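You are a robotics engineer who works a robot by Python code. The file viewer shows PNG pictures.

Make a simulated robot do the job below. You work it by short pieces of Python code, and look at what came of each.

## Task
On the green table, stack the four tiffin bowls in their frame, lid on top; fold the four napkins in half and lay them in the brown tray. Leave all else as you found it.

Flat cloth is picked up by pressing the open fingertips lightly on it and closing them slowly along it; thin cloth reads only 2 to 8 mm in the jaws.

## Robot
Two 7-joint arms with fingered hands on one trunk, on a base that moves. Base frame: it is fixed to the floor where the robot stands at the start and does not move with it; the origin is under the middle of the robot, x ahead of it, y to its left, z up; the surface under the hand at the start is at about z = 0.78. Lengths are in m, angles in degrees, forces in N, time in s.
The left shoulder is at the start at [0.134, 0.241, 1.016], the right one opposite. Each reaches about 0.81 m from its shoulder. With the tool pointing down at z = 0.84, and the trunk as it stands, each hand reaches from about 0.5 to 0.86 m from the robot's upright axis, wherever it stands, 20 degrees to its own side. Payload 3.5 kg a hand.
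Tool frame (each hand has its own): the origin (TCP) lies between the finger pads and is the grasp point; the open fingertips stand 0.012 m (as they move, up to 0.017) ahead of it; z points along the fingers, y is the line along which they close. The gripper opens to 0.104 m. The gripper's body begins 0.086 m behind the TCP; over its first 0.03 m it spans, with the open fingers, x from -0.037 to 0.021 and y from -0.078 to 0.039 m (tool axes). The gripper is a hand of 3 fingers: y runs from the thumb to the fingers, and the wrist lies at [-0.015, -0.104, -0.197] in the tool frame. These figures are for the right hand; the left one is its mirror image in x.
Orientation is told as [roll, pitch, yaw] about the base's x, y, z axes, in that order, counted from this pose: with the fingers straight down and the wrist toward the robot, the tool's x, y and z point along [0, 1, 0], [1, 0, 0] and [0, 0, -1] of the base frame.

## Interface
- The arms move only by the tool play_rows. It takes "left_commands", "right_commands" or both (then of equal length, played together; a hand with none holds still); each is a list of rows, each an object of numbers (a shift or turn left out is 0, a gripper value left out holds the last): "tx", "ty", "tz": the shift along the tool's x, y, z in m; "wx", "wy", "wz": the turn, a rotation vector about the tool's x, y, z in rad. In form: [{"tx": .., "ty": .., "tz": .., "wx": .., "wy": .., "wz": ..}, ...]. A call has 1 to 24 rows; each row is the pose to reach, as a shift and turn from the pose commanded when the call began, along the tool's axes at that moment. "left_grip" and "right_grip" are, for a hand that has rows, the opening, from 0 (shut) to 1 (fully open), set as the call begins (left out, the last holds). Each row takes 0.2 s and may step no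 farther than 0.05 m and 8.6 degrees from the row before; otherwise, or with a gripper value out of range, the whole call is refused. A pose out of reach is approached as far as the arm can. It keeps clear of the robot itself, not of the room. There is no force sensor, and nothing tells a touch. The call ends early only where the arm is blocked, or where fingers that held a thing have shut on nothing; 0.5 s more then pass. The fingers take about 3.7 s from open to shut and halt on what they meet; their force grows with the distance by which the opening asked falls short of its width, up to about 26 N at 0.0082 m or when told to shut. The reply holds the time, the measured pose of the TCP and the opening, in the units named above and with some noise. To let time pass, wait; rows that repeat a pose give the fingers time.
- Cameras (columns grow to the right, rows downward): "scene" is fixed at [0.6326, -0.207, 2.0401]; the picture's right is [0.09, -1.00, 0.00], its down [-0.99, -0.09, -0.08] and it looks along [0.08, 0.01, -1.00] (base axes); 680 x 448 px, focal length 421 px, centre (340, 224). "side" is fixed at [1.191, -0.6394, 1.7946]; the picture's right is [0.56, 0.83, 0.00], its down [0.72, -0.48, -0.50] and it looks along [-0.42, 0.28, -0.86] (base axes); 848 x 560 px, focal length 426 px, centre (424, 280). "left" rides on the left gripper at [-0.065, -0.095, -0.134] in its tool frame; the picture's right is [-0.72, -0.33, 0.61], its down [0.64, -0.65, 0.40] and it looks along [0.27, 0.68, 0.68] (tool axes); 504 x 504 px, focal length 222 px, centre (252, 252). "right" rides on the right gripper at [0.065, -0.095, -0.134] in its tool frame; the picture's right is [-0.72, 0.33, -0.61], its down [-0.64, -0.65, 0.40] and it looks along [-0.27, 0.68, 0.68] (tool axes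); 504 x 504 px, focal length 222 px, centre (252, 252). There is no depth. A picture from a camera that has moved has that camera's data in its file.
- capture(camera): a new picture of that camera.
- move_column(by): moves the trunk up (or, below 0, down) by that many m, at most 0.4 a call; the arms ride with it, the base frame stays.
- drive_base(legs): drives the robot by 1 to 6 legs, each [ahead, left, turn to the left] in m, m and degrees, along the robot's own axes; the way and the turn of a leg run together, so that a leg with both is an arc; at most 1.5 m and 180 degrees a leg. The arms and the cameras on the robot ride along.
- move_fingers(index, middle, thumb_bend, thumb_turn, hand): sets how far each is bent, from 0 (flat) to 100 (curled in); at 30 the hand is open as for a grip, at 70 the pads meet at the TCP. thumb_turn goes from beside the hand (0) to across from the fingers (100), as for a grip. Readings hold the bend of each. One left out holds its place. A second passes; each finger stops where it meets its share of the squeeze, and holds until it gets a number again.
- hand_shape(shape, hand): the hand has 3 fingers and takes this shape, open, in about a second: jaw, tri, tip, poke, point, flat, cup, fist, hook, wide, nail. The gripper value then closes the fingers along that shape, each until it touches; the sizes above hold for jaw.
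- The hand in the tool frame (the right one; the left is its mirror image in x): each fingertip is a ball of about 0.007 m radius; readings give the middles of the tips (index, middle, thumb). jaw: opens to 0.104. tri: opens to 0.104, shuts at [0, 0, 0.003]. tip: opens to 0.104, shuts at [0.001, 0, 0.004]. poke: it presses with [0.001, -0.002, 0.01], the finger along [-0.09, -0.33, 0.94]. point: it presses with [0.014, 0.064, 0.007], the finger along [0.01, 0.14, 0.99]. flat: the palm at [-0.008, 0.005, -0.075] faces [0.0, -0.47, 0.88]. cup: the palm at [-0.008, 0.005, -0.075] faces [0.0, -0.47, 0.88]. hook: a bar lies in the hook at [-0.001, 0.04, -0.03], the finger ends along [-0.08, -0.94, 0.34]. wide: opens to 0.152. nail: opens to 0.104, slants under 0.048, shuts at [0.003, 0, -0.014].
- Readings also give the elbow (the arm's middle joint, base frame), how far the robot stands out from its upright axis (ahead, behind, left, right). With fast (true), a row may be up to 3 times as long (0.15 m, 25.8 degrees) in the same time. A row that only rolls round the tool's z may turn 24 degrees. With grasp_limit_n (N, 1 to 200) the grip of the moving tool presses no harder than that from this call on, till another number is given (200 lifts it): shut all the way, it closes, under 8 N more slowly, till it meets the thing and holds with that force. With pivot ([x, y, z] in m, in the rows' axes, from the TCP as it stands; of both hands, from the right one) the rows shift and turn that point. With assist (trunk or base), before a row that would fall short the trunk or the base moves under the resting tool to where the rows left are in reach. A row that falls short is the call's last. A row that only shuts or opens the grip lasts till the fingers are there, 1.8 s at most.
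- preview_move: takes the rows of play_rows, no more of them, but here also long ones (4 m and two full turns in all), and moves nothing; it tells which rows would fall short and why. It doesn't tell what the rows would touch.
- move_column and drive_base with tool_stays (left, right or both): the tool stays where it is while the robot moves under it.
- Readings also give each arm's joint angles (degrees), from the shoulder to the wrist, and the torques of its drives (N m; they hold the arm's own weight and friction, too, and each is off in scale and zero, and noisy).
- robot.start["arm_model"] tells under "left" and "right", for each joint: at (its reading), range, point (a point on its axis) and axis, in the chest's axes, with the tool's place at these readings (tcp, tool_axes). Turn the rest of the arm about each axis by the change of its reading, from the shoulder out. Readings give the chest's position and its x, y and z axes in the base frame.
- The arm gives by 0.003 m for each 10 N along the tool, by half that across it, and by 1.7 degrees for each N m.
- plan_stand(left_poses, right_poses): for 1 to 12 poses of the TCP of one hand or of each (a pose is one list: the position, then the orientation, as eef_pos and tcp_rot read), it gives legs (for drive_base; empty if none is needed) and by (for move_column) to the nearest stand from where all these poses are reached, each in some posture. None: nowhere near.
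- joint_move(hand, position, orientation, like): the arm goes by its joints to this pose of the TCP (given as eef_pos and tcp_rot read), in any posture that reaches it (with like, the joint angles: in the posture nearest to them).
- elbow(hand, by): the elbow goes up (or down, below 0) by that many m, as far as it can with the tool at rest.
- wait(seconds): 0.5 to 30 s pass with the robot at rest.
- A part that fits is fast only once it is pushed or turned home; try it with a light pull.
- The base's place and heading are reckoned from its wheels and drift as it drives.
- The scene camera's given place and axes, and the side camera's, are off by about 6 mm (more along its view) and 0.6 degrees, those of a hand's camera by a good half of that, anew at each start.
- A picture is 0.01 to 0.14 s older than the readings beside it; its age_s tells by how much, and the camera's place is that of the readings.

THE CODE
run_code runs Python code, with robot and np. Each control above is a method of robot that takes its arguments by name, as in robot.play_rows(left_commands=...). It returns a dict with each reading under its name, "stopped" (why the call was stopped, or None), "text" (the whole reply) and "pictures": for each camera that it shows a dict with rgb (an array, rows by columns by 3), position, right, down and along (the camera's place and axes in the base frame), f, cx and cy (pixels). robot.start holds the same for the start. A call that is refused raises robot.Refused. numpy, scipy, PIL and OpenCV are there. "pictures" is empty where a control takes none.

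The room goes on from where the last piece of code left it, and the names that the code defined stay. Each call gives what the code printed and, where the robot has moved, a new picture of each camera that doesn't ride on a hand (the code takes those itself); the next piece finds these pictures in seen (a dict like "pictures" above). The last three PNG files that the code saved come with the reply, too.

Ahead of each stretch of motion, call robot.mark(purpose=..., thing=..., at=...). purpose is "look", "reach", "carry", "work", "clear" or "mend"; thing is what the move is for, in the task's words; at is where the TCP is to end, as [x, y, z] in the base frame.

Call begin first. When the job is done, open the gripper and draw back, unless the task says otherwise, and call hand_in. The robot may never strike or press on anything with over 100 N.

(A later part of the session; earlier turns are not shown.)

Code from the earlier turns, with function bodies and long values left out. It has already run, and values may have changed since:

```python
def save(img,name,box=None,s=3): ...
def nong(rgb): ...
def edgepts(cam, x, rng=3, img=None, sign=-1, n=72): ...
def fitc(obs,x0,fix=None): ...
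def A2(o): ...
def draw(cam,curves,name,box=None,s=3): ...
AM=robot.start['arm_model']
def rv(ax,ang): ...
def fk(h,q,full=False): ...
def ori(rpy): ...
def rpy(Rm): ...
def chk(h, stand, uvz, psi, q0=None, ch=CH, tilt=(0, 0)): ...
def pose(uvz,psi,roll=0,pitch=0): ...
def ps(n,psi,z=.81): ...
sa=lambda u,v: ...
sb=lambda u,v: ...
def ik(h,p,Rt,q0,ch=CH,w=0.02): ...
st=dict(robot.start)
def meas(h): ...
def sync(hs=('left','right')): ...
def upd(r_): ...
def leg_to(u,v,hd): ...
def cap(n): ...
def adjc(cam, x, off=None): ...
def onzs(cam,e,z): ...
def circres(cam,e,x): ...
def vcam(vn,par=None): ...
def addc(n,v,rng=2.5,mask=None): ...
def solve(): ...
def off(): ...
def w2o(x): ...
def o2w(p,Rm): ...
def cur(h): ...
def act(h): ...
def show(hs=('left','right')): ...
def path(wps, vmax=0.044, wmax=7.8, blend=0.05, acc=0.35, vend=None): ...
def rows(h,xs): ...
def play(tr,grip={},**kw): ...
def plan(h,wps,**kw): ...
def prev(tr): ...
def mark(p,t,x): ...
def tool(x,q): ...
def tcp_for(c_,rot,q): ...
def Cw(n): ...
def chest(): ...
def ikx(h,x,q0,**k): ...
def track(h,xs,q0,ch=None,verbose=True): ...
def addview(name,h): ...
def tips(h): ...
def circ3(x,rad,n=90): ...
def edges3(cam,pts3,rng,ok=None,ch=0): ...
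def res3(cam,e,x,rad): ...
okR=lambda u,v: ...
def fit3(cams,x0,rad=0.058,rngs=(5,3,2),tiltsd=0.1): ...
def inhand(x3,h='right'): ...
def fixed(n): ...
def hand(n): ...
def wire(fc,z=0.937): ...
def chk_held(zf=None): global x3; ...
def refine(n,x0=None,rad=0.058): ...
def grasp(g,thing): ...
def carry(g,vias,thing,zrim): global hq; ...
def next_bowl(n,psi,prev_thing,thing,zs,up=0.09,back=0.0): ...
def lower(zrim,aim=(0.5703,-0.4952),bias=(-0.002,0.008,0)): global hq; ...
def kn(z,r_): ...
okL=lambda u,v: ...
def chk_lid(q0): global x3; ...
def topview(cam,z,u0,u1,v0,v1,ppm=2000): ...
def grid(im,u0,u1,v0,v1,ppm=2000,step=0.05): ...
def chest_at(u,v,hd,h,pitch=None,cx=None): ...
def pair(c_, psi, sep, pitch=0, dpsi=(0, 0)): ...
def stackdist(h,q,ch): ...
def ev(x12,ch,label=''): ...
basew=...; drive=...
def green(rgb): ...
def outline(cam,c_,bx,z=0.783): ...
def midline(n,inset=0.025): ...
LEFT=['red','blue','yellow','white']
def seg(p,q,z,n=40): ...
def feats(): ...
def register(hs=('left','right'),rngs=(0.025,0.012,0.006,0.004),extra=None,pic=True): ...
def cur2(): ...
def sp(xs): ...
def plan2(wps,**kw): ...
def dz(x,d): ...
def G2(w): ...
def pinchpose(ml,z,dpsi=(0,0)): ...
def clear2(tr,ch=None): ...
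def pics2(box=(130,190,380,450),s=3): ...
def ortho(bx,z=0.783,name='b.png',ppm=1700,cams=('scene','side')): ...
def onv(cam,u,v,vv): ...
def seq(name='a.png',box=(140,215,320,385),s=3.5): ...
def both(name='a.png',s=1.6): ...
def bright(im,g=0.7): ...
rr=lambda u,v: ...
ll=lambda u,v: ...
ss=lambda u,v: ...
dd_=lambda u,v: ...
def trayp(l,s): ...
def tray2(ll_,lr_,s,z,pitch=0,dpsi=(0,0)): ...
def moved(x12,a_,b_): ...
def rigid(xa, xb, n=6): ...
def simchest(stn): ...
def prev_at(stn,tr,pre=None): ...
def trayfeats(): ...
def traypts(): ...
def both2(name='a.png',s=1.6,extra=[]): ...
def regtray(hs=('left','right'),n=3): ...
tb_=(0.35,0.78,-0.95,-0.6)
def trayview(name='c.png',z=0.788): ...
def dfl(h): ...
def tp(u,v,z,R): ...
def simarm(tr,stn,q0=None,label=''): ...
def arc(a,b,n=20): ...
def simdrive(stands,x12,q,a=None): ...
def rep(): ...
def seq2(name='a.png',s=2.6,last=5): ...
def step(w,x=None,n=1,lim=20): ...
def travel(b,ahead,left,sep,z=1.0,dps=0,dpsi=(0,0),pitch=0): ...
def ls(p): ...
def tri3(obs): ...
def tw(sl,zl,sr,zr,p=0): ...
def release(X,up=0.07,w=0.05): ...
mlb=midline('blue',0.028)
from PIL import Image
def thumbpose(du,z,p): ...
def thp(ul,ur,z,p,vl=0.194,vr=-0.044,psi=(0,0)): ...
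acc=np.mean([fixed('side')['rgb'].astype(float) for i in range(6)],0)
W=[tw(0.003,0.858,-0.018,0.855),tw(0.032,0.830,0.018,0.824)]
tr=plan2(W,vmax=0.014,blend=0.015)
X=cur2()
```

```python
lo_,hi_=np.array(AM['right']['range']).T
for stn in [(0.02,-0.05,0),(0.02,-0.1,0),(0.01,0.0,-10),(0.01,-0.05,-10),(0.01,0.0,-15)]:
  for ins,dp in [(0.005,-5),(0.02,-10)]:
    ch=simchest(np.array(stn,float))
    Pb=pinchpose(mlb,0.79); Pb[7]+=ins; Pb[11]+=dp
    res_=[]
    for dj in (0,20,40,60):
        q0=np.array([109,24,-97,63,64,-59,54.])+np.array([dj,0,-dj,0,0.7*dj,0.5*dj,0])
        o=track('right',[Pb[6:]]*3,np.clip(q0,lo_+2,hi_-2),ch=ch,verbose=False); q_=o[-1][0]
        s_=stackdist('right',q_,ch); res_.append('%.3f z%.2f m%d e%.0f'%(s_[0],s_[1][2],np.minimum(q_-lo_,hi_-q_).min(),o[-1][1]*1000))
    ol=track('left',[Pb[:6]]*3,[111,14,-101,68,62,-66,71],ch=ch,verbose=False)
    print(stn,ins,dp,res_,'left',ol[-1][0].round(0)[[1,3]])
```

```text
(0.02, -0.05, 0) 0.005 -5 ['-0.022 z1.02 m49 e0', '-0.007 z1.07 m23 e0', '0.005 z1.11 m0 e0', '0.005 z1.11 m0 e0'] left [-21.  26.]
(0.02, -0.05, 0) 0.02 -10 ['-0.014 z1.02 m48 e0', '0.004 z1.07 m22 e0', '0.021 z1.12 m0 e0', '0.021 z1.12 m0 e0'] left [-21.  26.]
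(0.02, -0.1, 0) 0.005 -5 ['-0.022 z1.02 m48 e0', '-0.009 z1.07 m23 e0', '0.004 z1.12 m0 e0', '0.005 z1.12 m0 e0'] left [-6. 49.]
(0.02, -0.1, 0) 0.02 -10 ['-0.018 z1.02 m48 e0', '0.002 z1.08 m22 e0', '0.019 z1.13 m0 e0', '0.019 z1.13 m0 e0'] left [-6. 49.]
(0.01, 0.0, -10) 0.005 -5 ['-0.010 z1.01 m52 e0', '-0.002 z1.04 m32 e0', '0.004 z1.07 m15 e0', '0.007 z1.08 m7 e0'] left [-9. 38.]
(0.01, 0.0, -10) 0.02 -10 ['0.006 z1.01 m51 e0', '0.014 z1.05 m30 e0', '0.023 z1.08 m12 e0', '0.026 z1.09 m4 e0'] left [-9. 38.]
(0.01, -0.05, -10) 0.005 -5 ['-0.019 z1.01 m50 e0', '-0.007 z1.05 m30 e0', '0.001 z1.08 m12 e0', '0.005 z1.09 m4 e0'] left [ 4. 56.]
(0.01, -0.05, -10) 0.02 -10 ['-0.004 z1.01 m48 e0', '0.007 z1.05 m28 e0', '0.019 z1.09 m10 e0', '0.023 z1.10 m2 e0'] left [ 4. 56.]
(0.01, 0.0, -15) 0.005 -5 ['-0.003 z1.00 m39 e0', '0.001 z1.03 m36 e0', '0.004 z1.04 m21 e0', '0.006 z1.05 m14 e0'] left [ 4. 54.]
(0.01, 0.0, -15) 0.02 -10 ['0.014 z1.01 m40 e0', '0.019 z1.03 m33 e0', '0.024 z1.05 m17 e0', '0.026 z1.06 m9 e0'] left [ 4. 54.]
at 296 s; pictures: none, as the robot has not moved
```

```python
b0=basew()
TPh=travel(b0,0.505,0.03,0.25,z=1.05,dps=-3,pitch=-5)
trA=plan2([dz(cur2(),0.08),TPh],blend=0.06)
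qT=simarm(trA,None,label='T')
for stn in [(0.015,-0.09,0),(0.01,-0.05,-8),(0.01,-0.03,-12)]:
    stn=np.array(stn,float); print(stn)
    simdrive([stn],TPh,qT)
    T0=moved(TPh,b0,stn); print(T0.round(3))
    P1=T0.copy(); P1[:6]=[0.740,-0.145,0.79,0,0,-2]
    P1h=P1.copy(); P1h[2]=0.89
    q1=simarm(path([T0,P1h,P1]),stn,qT,label=' p1')
    P2=np.array([0.68,0.09,0.82,0,0,-2,0.672,-0.155,0.85,0,0,-2]); P3=P2.copy(); P3[8]=0.79
    simarm(path([P1,P2,P3]),stn,q1,label=' p2')
```

```text
T left q [145.  45. -85. 119.  88. -91.  71.] err 0.0 marg [25. 25. 46. 25. 76. 10. 49.] stack 0.132 elbow [ 0.047 -0.481  1.157] vmax -0.481
T right q [147.  32. -86. 116.  88. -96.  86.] err 0.0 marg [23. 47. 61. 28. 64. 19. 86.] stack 0.190 elbow [ 0.499 -1.155  1.186] vmax -1.083
[ 0.015 -0.09   0.   ]
 drive left stack 0.125 elbow vmax 0.349
 drive right stack 0.050 elbow vmax -0.463
 base umax 0.015 cloth line to stack axis 0.119
[ 0.527  0.065  1.05   0.    -5.    -3.     0.513 -0.185  1.05   0.    -5.    -3.   ]
 p1 left q [ 110.  -10. -102.   43.   68.  -61.   60.] err 0.0 marg [26. 13. 45. 26. 77. 25. 99.] stack 0.218 elbow [0.47  0.076 1.017] vmax 0.344
 p1 right q [147.  32. -85. 116.  88. -96.  86.] err 0.0 marg [23. 55. 62. 28. 76. 19. 86.] stack 0.196 elbow [ 0.382 -0.463  1.186] vmax -0.463
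 p2 left q [ 120.   39. -105.   97.   64.  -61.   65.] err 0.0 marg [ 50.  16.  42.  45.  96.  52. 103.] stack 0.225 elbow [0.427 0.323 1.057] vmax 0.323
 p2 right q [ 116.   20. -105.   90.   59.  -68.   82.] err 0.0 marg [24. 43. 42. 28. 77. 20. 86.] stack 0.053 elbow [ 0.463 -0.406  1.044] vmax -0.406
[ 0.01 -0.05 -8.  ]
 drive left stack 0.128 elbow vmax 0.339
 drive right stack 0.062 elbow vmax -0.467
 base umax 0.010 cloth line to stack axis 0.143
[  0.538   0.032   1.05    0.     -5.    -11.      0.49   -0.213   1.05    0.     -5.    -11.   ]
 p1 left q [ 111.   -1. -103.   51.   66.  -64.   68.] err 0.0 marg [26. 22. 44. 26. 77. 25. 98.] stack 0.218 elbow [0.498 0.099 1.023] vmax 0.334
 p1 right q [147.  32. -85. 116.  88. -96.  86.] err 0.0 marg [23. 55. 62. 28. 76. 19. 86.] stack 0.204 elbow [ 0.321 -0.466  1.186] vmax -0.466
 p2 left q [ 121.   47. -107.  103.   62.  -65.   71.] err 0.0 marg [49. 24. 40. 41. 98. 49. 96.] stack 0.224 elbow [0.454 0.343 1.058] vmax 0.343
 p2 right q [ 114.   12. -104.   81.   62.  -64.   73.] err 0.0 marg [24. 35. 43. 28. 77. 20. 86.] stack 0.087 elbow [ 0.424 -0.382  1.038] vmax -0.382
[  0.01  -0.03 -12.  ]
 drive left stack 0.130 elbow vmax 0.332
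 drive right stack 0.069 elbow vmax -0.465
 base umax 0.010 cloth line to stack axis 0.154
[  0.543   0.015   1.05    0.     -5.    -15.      0.478  -0.226   1.05    0.     -5.    -15.   ]
 p1 left q [ 112.    4. -103.   56.   65.  -65.   71.] err 0.0 marg [26. 27. 44. 26. 77. 25. 98.] stack 0.218 elbow [0.513 0.109 1.026] vmax 0.327
 p1 right q [147.  32. -85. 116.  88. -96.  86.] err 0.0 marg [23. 55. 62. 28. 76. 19. 86.] stack 0.194 elbow [ 0.291 -0.465  1.186] vmax -0.465
 p2 left q [ 122.   51. -107.  107.   60.  -67.   74.] err 0.0 marg [ 48.  28.  40.  37. 100.  47.  93.] stack 0.224 elbow [0.468 0.352 1.057] vmax 0.352
 p2 right q [ 113.    8. -103.   76.   63.  -61.   68.] err 0.0 marg [24. 31. 44. 28. 77. 20. 86.] stack 0.106 elbow [ 0.406 -0.368  1.035] vmax -0.368
at 296 s; pictures: none, as the robot has not moved
```

```python
SB=np.array([0.005,-0.04,-10.])
mark('reach','blue napkin',np.r_[mlb[0],0.79])
play(sp(trA)); print(st['stopped'])
simdrive([SB],cur2(),{h:st[h+'_joint angles'] for h in ('left','right')})
if st['stopped'] is None:
    drive([SB]); print(st['stopped'])
    register(pic=False,rngs=(0.035,0.025,0.012,0.006,0.004)); register(pic=False)
    show(); print(basew(),st['stands out'])
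    both2('a.png')
    ortho(tb_,z=0.79,name='c.png')
```

```text
None
 drive left stack 0.129 elbow vmax 0.338
 drive right stack 0.067 elbow vmax -0.467
 base umax 0.005 cloth line to stack axis 0.151
legs [[0.213, 0.987, -42.649]] base [-0.0065 -0.049  -8.9549]
None
offset [-0.0244  0.0013  0.0093] change [-0.0055  0.0131 -0.0007] n 147 med 0.7967337790667046 sd mm [0.5457 0.3769 1.4436]
offset [-0.0244  0.0013  0.0094] change [-0. -0.  0.] n 147 med 0.7566049784392175 sd mm [0.5635 0.3872 1.4758]
left act [  0.5237   0.0384   1.05     0.1     -5.1    -11.8632] cmd [0.5237 0.0384 1.05  ] open 0.0429 q [147.0, 45.2, -87.6, 118.8, 88.3, -89.3, 71.3]
right act [  0.4719  -0.2069   1.0501   0.1     -5.     -11.7632] cmd [ 0.4719 -0.2069  1.0501] open 0.0407 q [146.6, 32.4, -85.4, 116.3, 88.0, -95.5, 85.8]
t 303.7 chest [0.146, 0.0008, 1.0233] [0.9152, 0.2483, -0.3175]
[-0.0057 -0.0345 -8.9915] [0.57, 0.24, 0.5, 0.44]
at 304 s; pictures: scene, side, a.png, c.png
```

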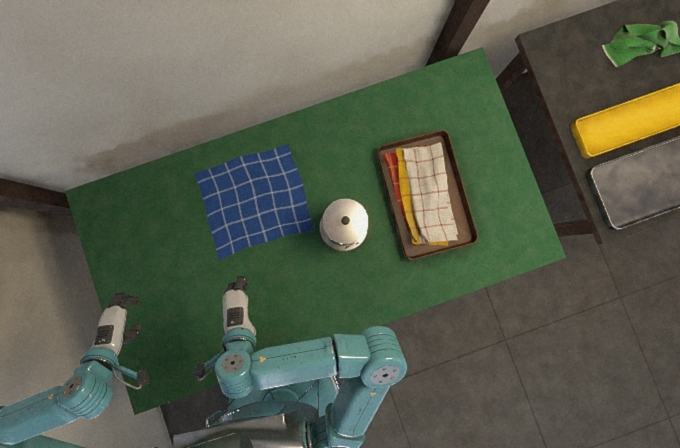

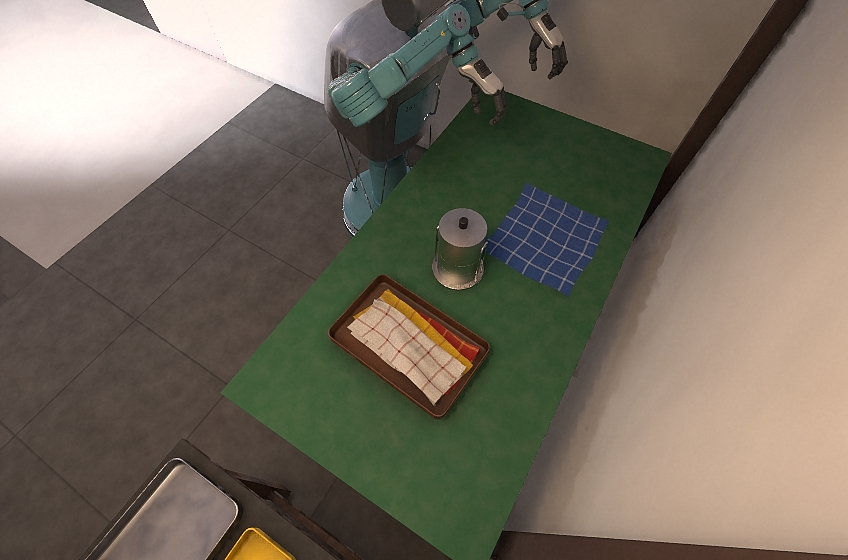

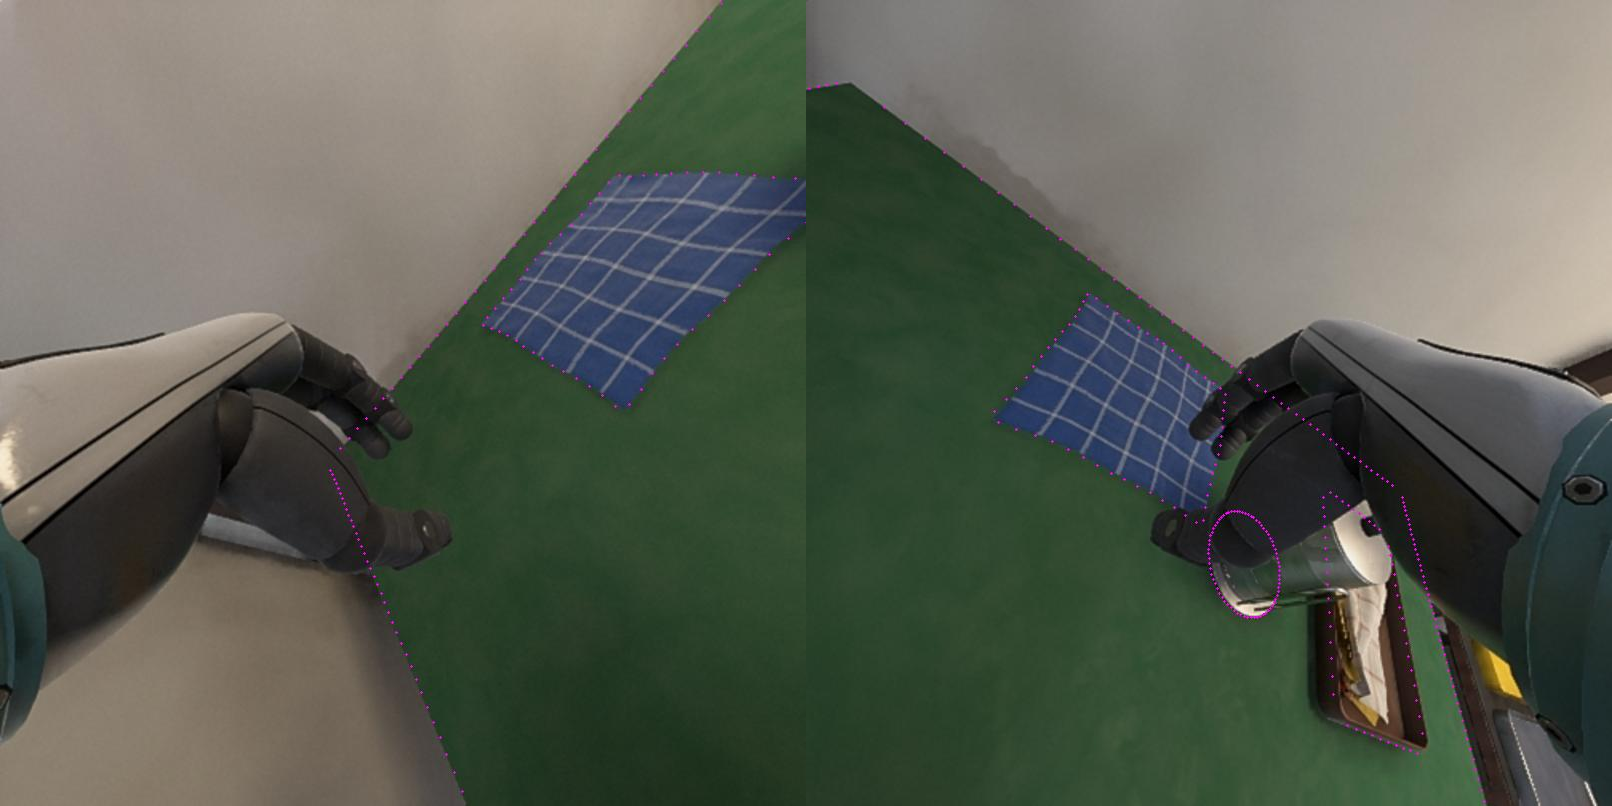

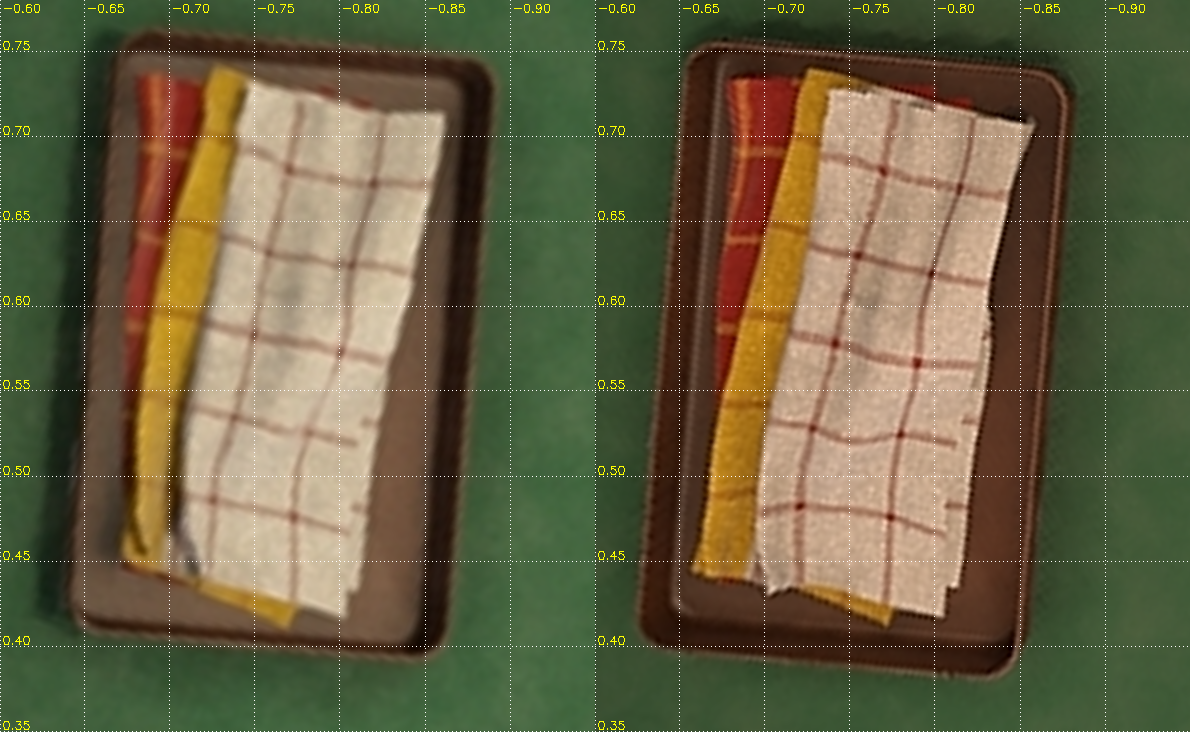

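```python
P1=np.array([0.738,-0.145,0.810,0,-0.4,-2.0])
tr=plan('left',[P1+[-0.03,0.02,0.10,0,0,0],P1],blend=0.07)
simarm({'left':tr},None); prev({'left':tr})
play({'left':tr}); print(st['stopped']); rep()
ortho((0.57,0.91,-0.44,-0.08),z=0.784,cams=('left','scene'),ppm=2000)
```

```text
left q [ 112.   -5. -103.   42.   70.  -63.   63.] err 0.0 marg [24. 18. 44. 26. 77. 26. 97.] stack 0.203 elbow [0.477 0.073 1.03 ] vmax 0.330
12 rows; every row is in reach
left fingertips at the last pose, as now bent (base frame): [[0.788, 0.18, 0.806], [0.781, 0.195, 0.806], [0.732, 0.163, 0.807]]
None
left dfl [0.1 0.8 0. ] rot [ 0.2 -0.2 -2.2] open 0.0429 tips y [ 28.2  27.5 -29.5] z [4.2 3.9 2.4] world z [0.8059 0.8062 0.8075]
right dfl [0.3 0.5 0. ] rot [  0.1  -5.  -11.8] open 0.0407 tips y [ 27.7  28.1 -28.6] z [3.8 3.3 3.5] world z [1.0487 1.0492 1.0441]
at 307 s; pictures: scene, side, b.png
```

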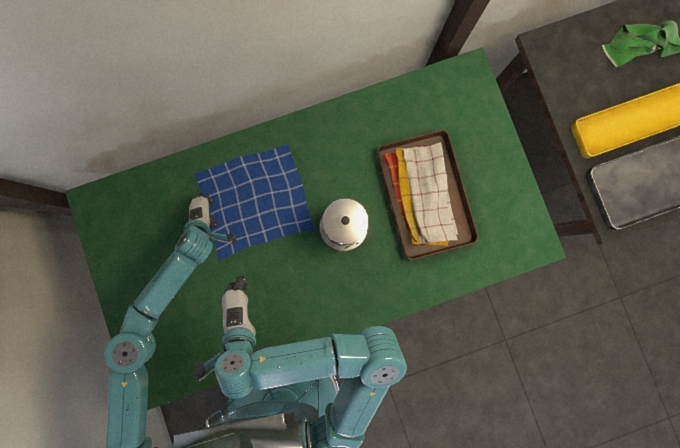

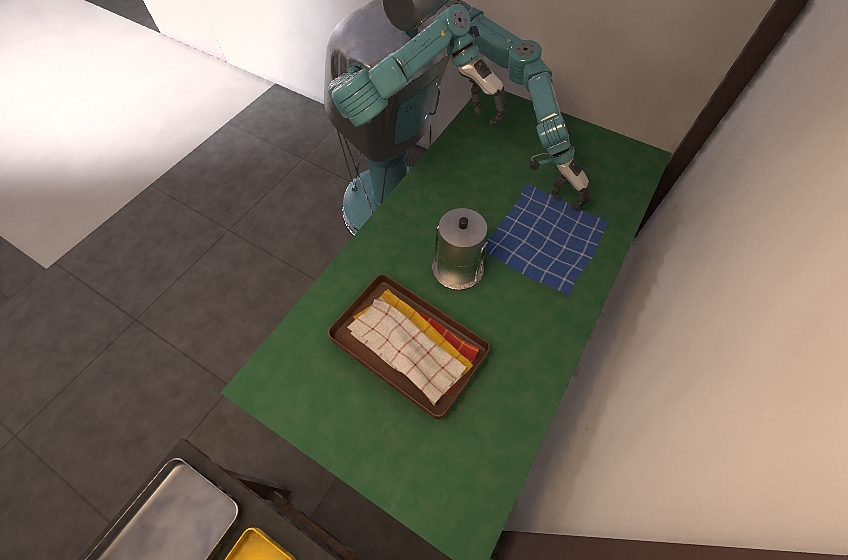

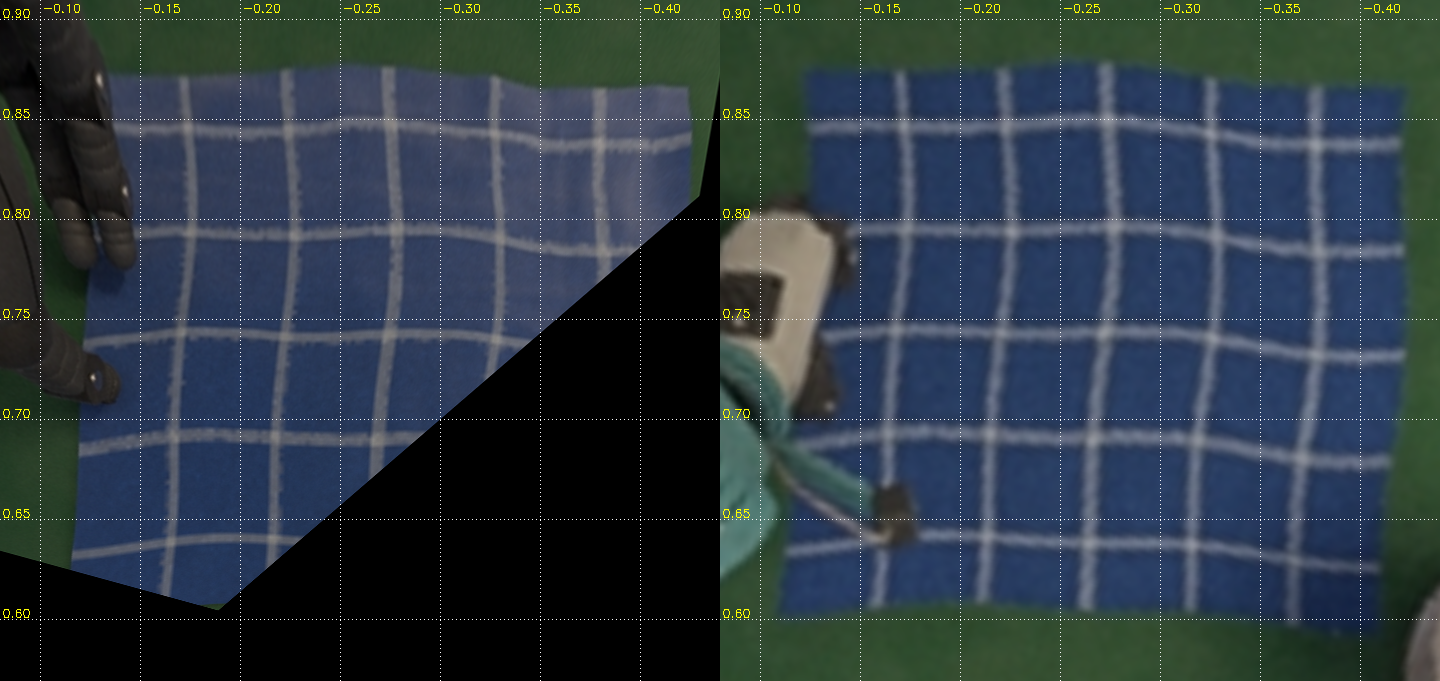

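```python
P1=np.array([0.738,-0.151,0.7893,0,-1.2,-2.5])
play({'left':plan('left',[P1+[0,0,0.009,0,0,0],P1],vmax=0.007,blend=0.004)})
SEQ2=[(hand('left'),hand('right'))]; print('t',st['time_s']); rep()
mark('work','blue napkin',P1[:3])
play({'left':np.array([P1-[0,0,0.0005,0,0,0]])},grip={'left':0},grasp_limit_n=20)
SEQ2.append((hand('left'),hand('right'))); print('t',st['time_s'],st['stopped']); rep()
def seq1(i,name='a.png',s=3.6,last=3):
    box=[(184,215,364,400),(140,215,320,400)][i]
    Image.fromarray(np.hstack([np.array(Image.fromarray(bright(p[i]['rgb'],0.65).astype(np.uint8)).crop(box).resize((int(180*s),int(185*s)),Image.LANCZOS)) for p in SEQ2[-last:]])).save(name)
seq1(0)
ortho((0.57,0.91,-0.44,-0.08),z=0.784,cams=('left','scene'),ppm=2000)
```

```text
t 308.2
left dfl [-0.2  0.2  3.4] rot [-0.2 -1.1 -2.7] open 0.0429 tips y [ 28.2  27.5 -28.9] z [4.2 3.9 3.3] world z [0.7891 0.7893 0.7888]
right dfl [-0.2  0.5  0.1] rot [  0.1  -5.  -11.8] open 0.0407 tips y [ 27.7  28.1 -28.6] z [3.8 3.3 3.5] world z [1.0488 1.0493 1.0442]
t 310.7 None
left dfl [-0.7 -0.4  1.9] rot [-0.2 -1.1 -2.8] open 0.0008 tips y [ -3.5  -4.4 -11.4] z [1.9 0.  1.5] world z [0.7888 0.7906 0.789 ]
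right dfl [-0.2  0.4  0.3] rot [  0.1  -5.  -11.8] open 0.0407 tips y [ 27.7  28.1 -28.6] z [3.8 3.3 3.5] world z [1.049  1.0495 1.0444]
at 311 s; pictures: scene, side, a.png, b.png
```

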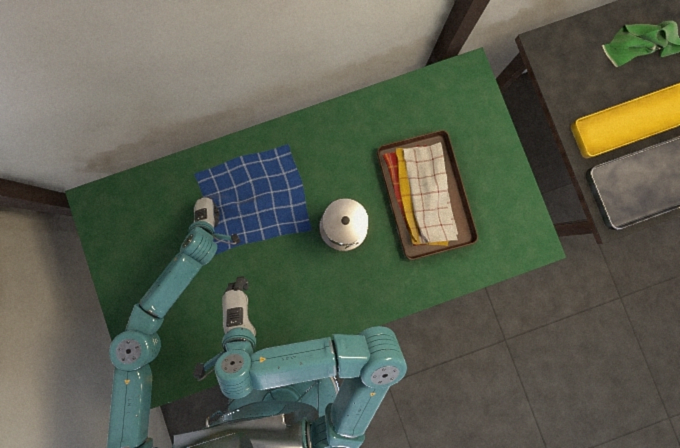

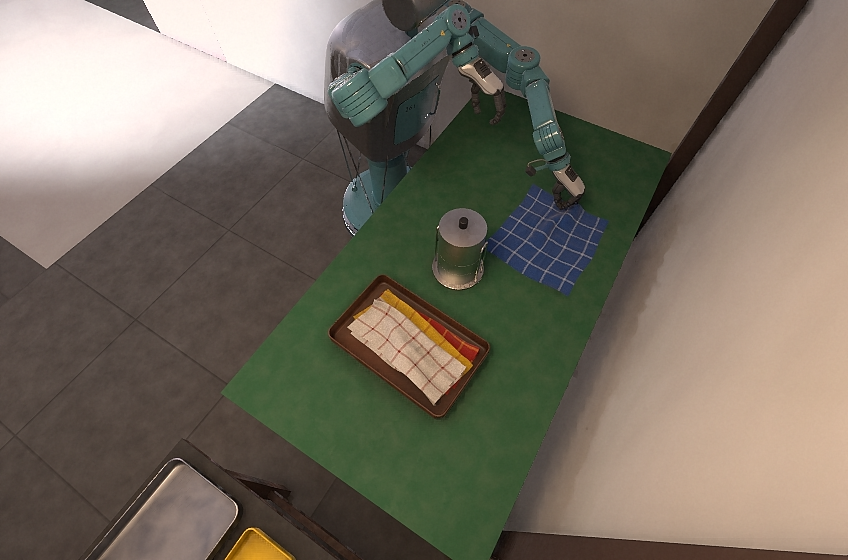

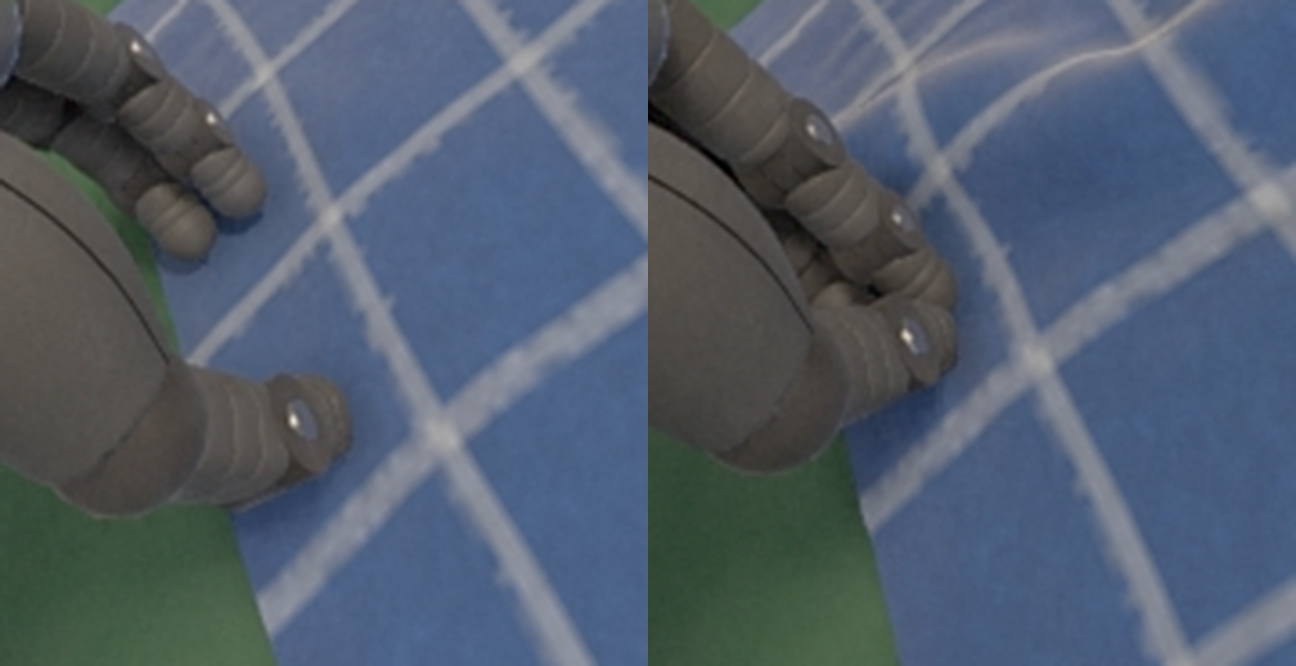

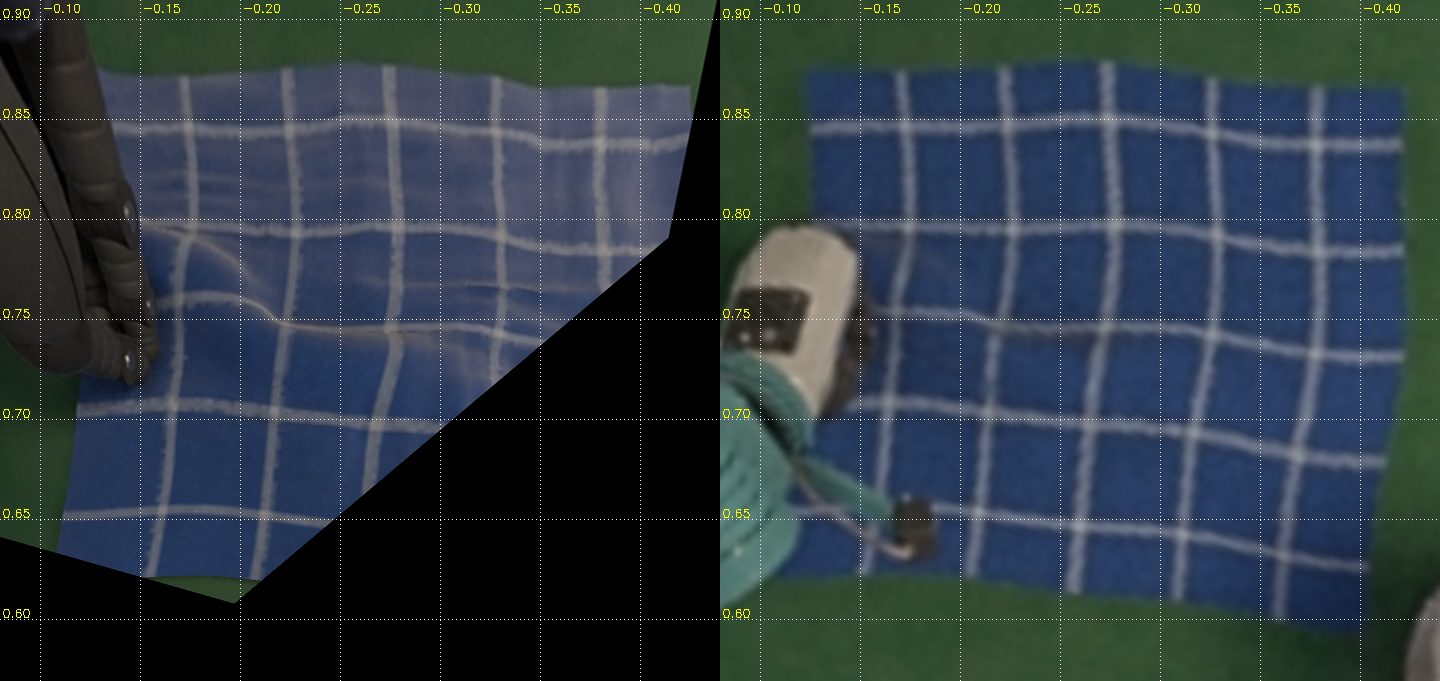

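```python
xl0=cur('left').copy(); xl0[2]=0.788; xl0[4]=-0.5
xl1=np.array([0.688,0.088,0.788,0,-0.5,-2.5])
xr0=cur('right'); xr1=np.array([0.675,-0.155,0.87,0,-0.5,-3.0])
Lp=np.vstack([[xl0],path([xl0,xl1],vmax=0.018)]); n=len(Lp)
t=np.clip((np.arange(1,n+1)/n-0.3)/0.7,0,1); t=t*t*(3-2*t)
Rp=np.array([xr0+(xr1-xr0)*k for k in t])
tr={'left':Lp,'right':Rp}; print(n); simarm(tr,None); prev(tr)
mark('carry','blue napkin',xl1[:3])
play(tr); print(st['stopped']); rep()
ortho((0.52,0.88,-0.22,0.16),z=0.784,cams=('left','right','scene'),ppm=1400)
both('a.png')
```

```text
18
 left q [110.  45. -98.  97.  55. -66.  68.] err 0.0 marg [ 60.  17.  49.  37. 104.  47. 101.] stack 0.198 elbow [0.454 0.325 1.017] vmax 0.325
 right q [120.  11. -99.  74.  70. -68.  63.] err 0.0 marg [23. 34. 48. 28. 76. 20. 86.] stack 0.124 elbow [ 0.399 -0.378  1.073] vmax -0.378
18 rows; every row is in reach
left fingertips at the last pose, as now bent (base frame): [[0.617, 0.361, 0.786], [0.61, 0.375, 0.788], [0.607, 0.362, 0.787]]
right fingertips at the last pose, as now bent (base frame): [[0.73, 0.155, 0.866], [0.736, 0.139, 0.866], [0.679, 0.129, 0.867]]
None
left dfl [ 0.8 -2.2  3. ] rot [-0.3 -0.9 -2.9] open 0.0 tips y [ -3.   -5.2 -11. ] z [2.3 1.1 1.4] world z [0.7887 0.7898 0.7894]
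right dfl [ 0.6 -0.2 -0.2] rot [ 0.  -0.6 -3.3] open 0.0407 tips y [ 27.7  28.1 -28.6] z [3.8 3.3 3.5] world z [0.8663 0.8668 0.866 ]
at 315 s; pictures: scene, side, b.png, a.png
```

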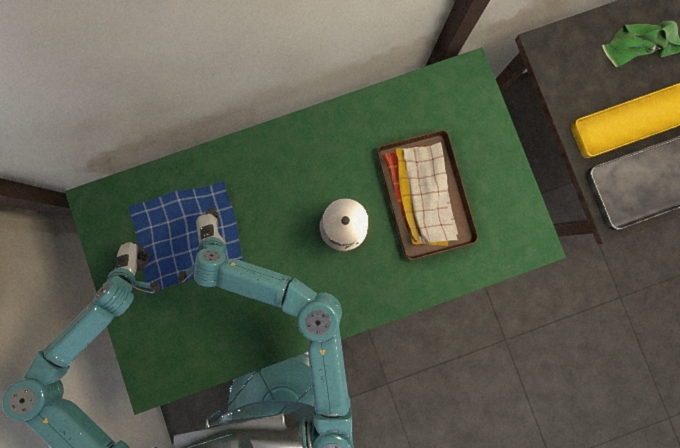

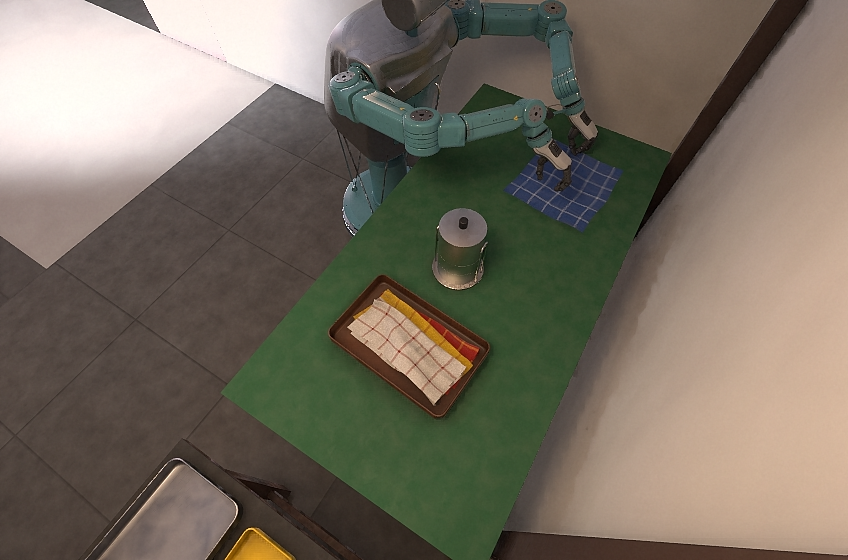

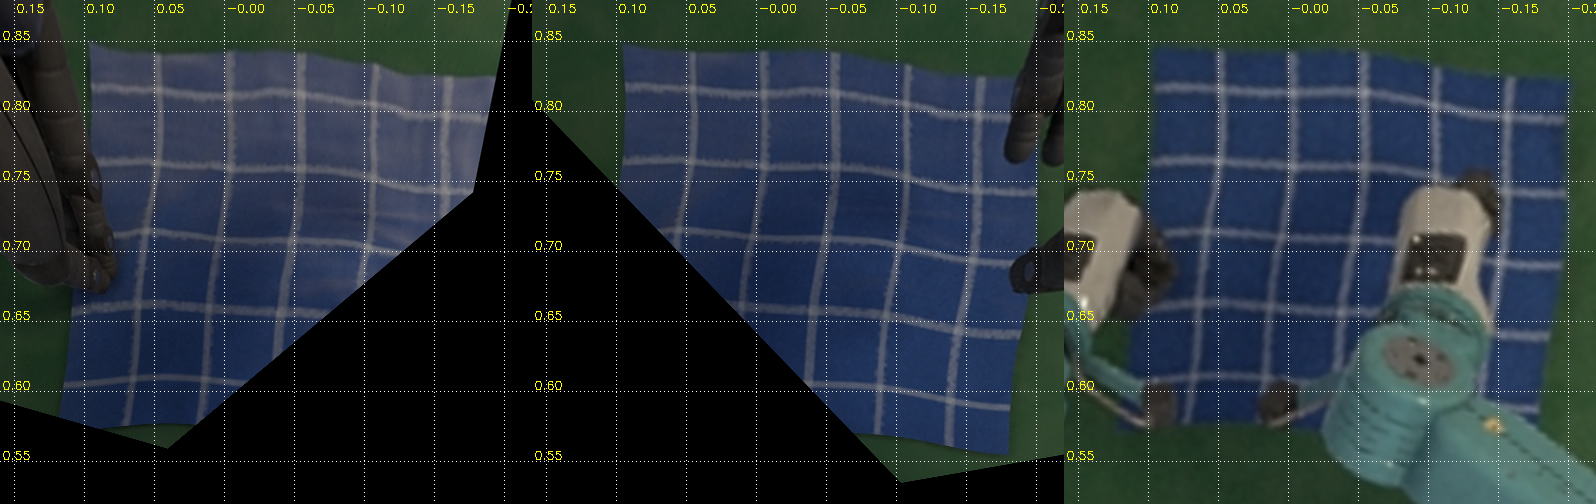

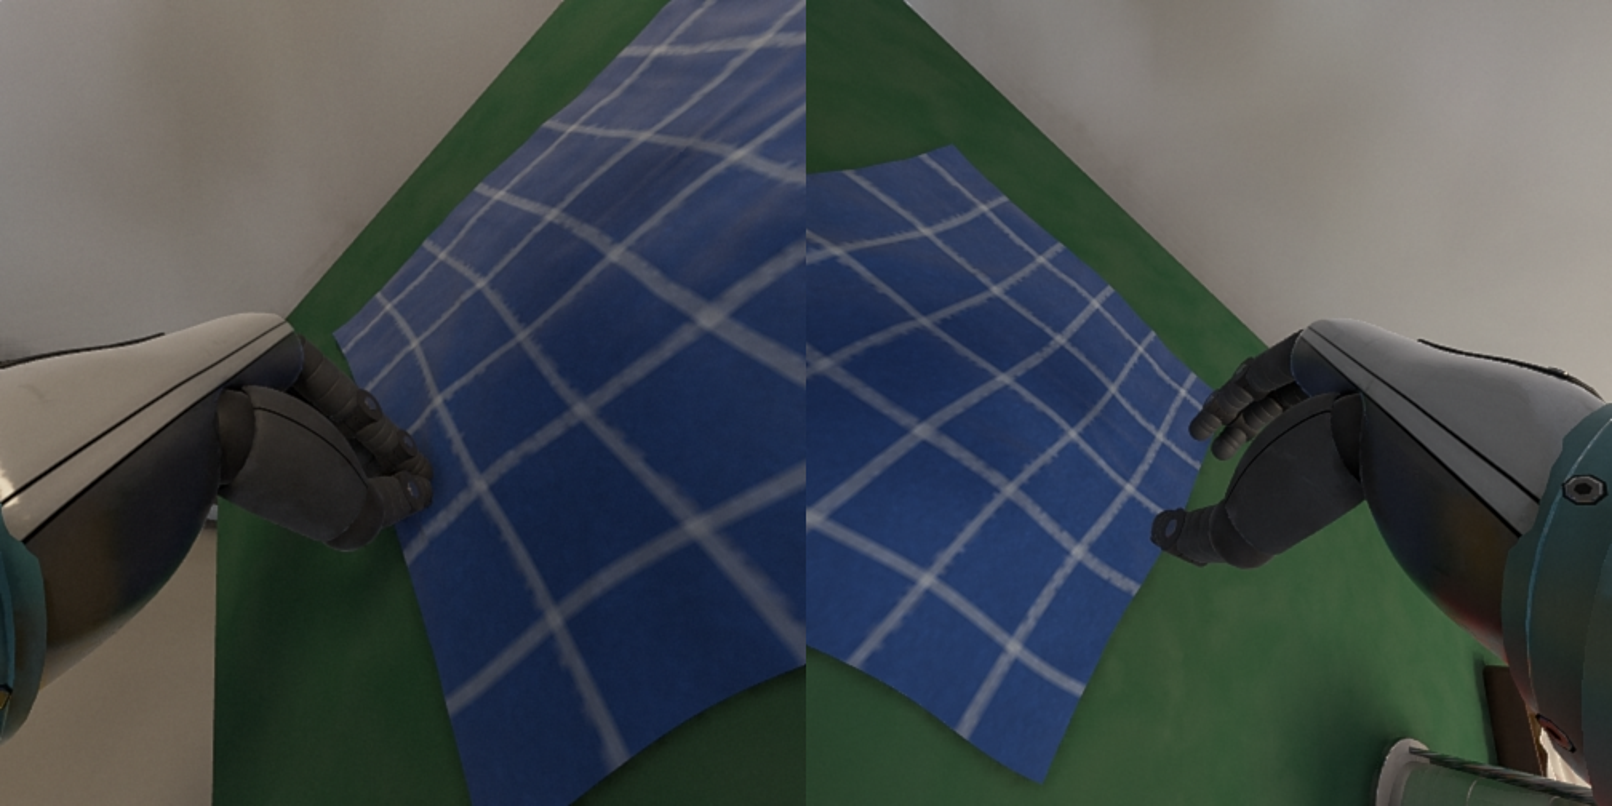

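```python
PB=np.array([0.708,0.076,0.7893,0,-0.3,-5.0, 0.690,-0.167,0.7893,0,0.0,-5.0])
X=cur2()
a1=X.copy(); a1[2]=0.806; a1[6:]=X[6:]+(dz(PB,0.018)[6:]-X[6:])*0.3
tr=np.vstack([plan2([a1,dz(PB,0.018)],vmax=0.014,blend=0.01),path([dz(PB,0.018),dz(PB,0.008)],vmax=0.006)])
print(len(tr)); simarm(tr,None)
mark('reach','blue napkin',PB[:3])
play(sp(tr),grip={'left':0.047/0.104,'right':0.047/0.152}); print(st['stopped']); rep()
ortho((0.54,0.87,-0.22,0.14),z=0.784,cams=('left','right'),ppm=2000)
```

```text
13
 left q [110.  41. -96.  91.  58. -64.  62.] err 0.0 marg [ 59.  64.  50.  47. 105.  48. 104.] stack 0.418 elbow [0.462 0.309 1.019] vmax 0.326
 right q [ 112.   10. -101.   69.   64.  -62.   65.] err 0.0 marg [ 51.  33.  46.  67.  95.  47. 107.] stack 0.102 elbow [ 0.405 -0.373  1.031] vmax -0.373
None
left dfl [0.4 0.3 0.2] rot [ 0.1 -0.2 -5.2] open 0.0475 tips y [ 31.7  30.5 -31.6] z [4.1 3.3 2.7] world z [0.7935 0.7943 0.7947]
right dfl [ 0.3  0.5 -0.1] rot [ 0.  -0.2 -4.9] open 0.0448 tips y [ 29.3  31.5 -31.5] z [4.1 5.1 3. ] world z [0.7932 0.7922 0.7941]
at 318 s; pictures: scene, side, b.png
```

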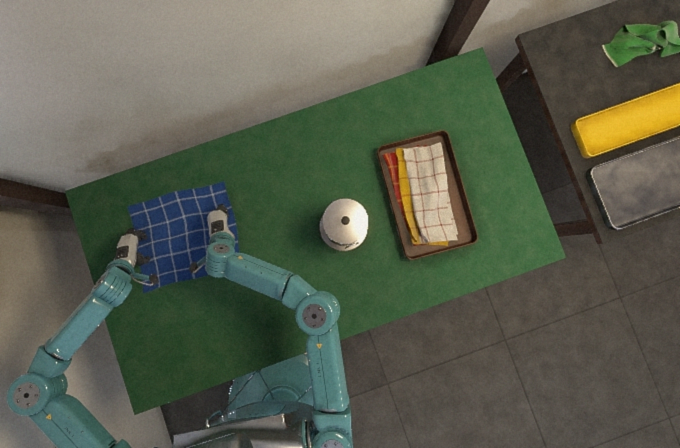

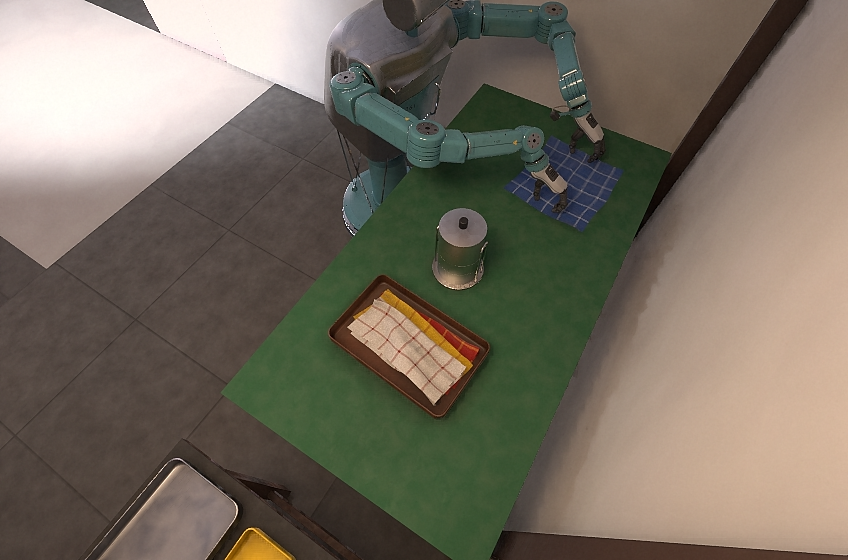

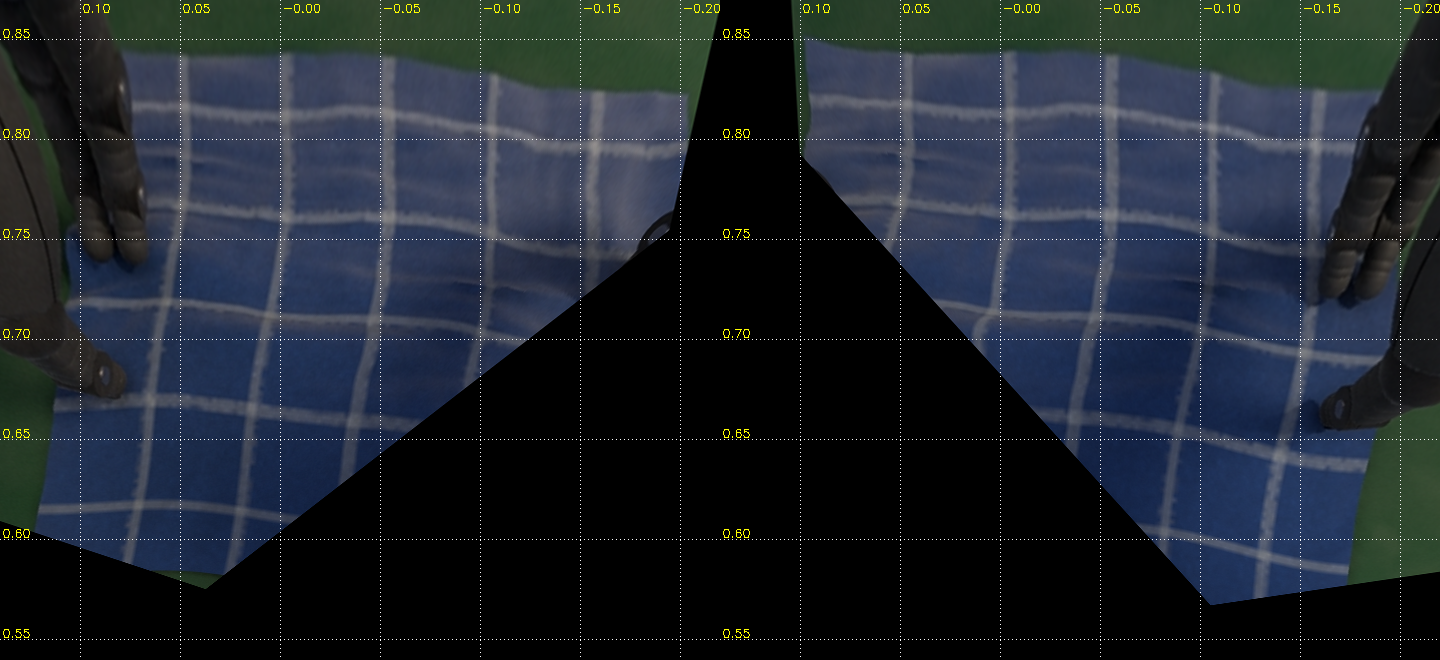

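```python
import inspect
print(np.round(cur2(),4)); print(LEFT)
```

```text
[ 0.708   0.076   0.7973  0.     -0.3    -5.      0.69   -0.167   0.7973  0.      0.     -5.    ]
['blue']
at 318 s; pictures: none, as the robot has not moved
```

```python
LEFT.clear() if isinstance(LEFT,list) else LEFT.discard('blue')
PB=np.array([0.713,0.076,0.7893,0,-0.3,-5, 0.689,-0.167,0.7893,0,-0.7,-5])
mark('reach','blue napkin',PB[6:9])
play(sp(np.array([dz(PB,0.003),PB])))
rep()
SEQ2=[(hand('left'),hand('right'))]
seq2('a.png',s=4,last=1)
```

```text
left dfl [-0.5  0.2  3.2] rot [ 0.  -0.1 -5.2] open 0.0479 tips y [ 31.7  30.2 -32.1] z [4.1 4.2 2.6] world z [0.7885 0.7884 0.7898]
right dfl [ 0.2 -0.2  2.9] rot [-0.1 -0.6 -4.8] open 0.046 tips y [ 29.3  31.5 -31.5] z [4.1 5.1 3. ] world z [0.7884 0.7875 0.7889]
at 319 s; pictures: scene, side, a.png
```

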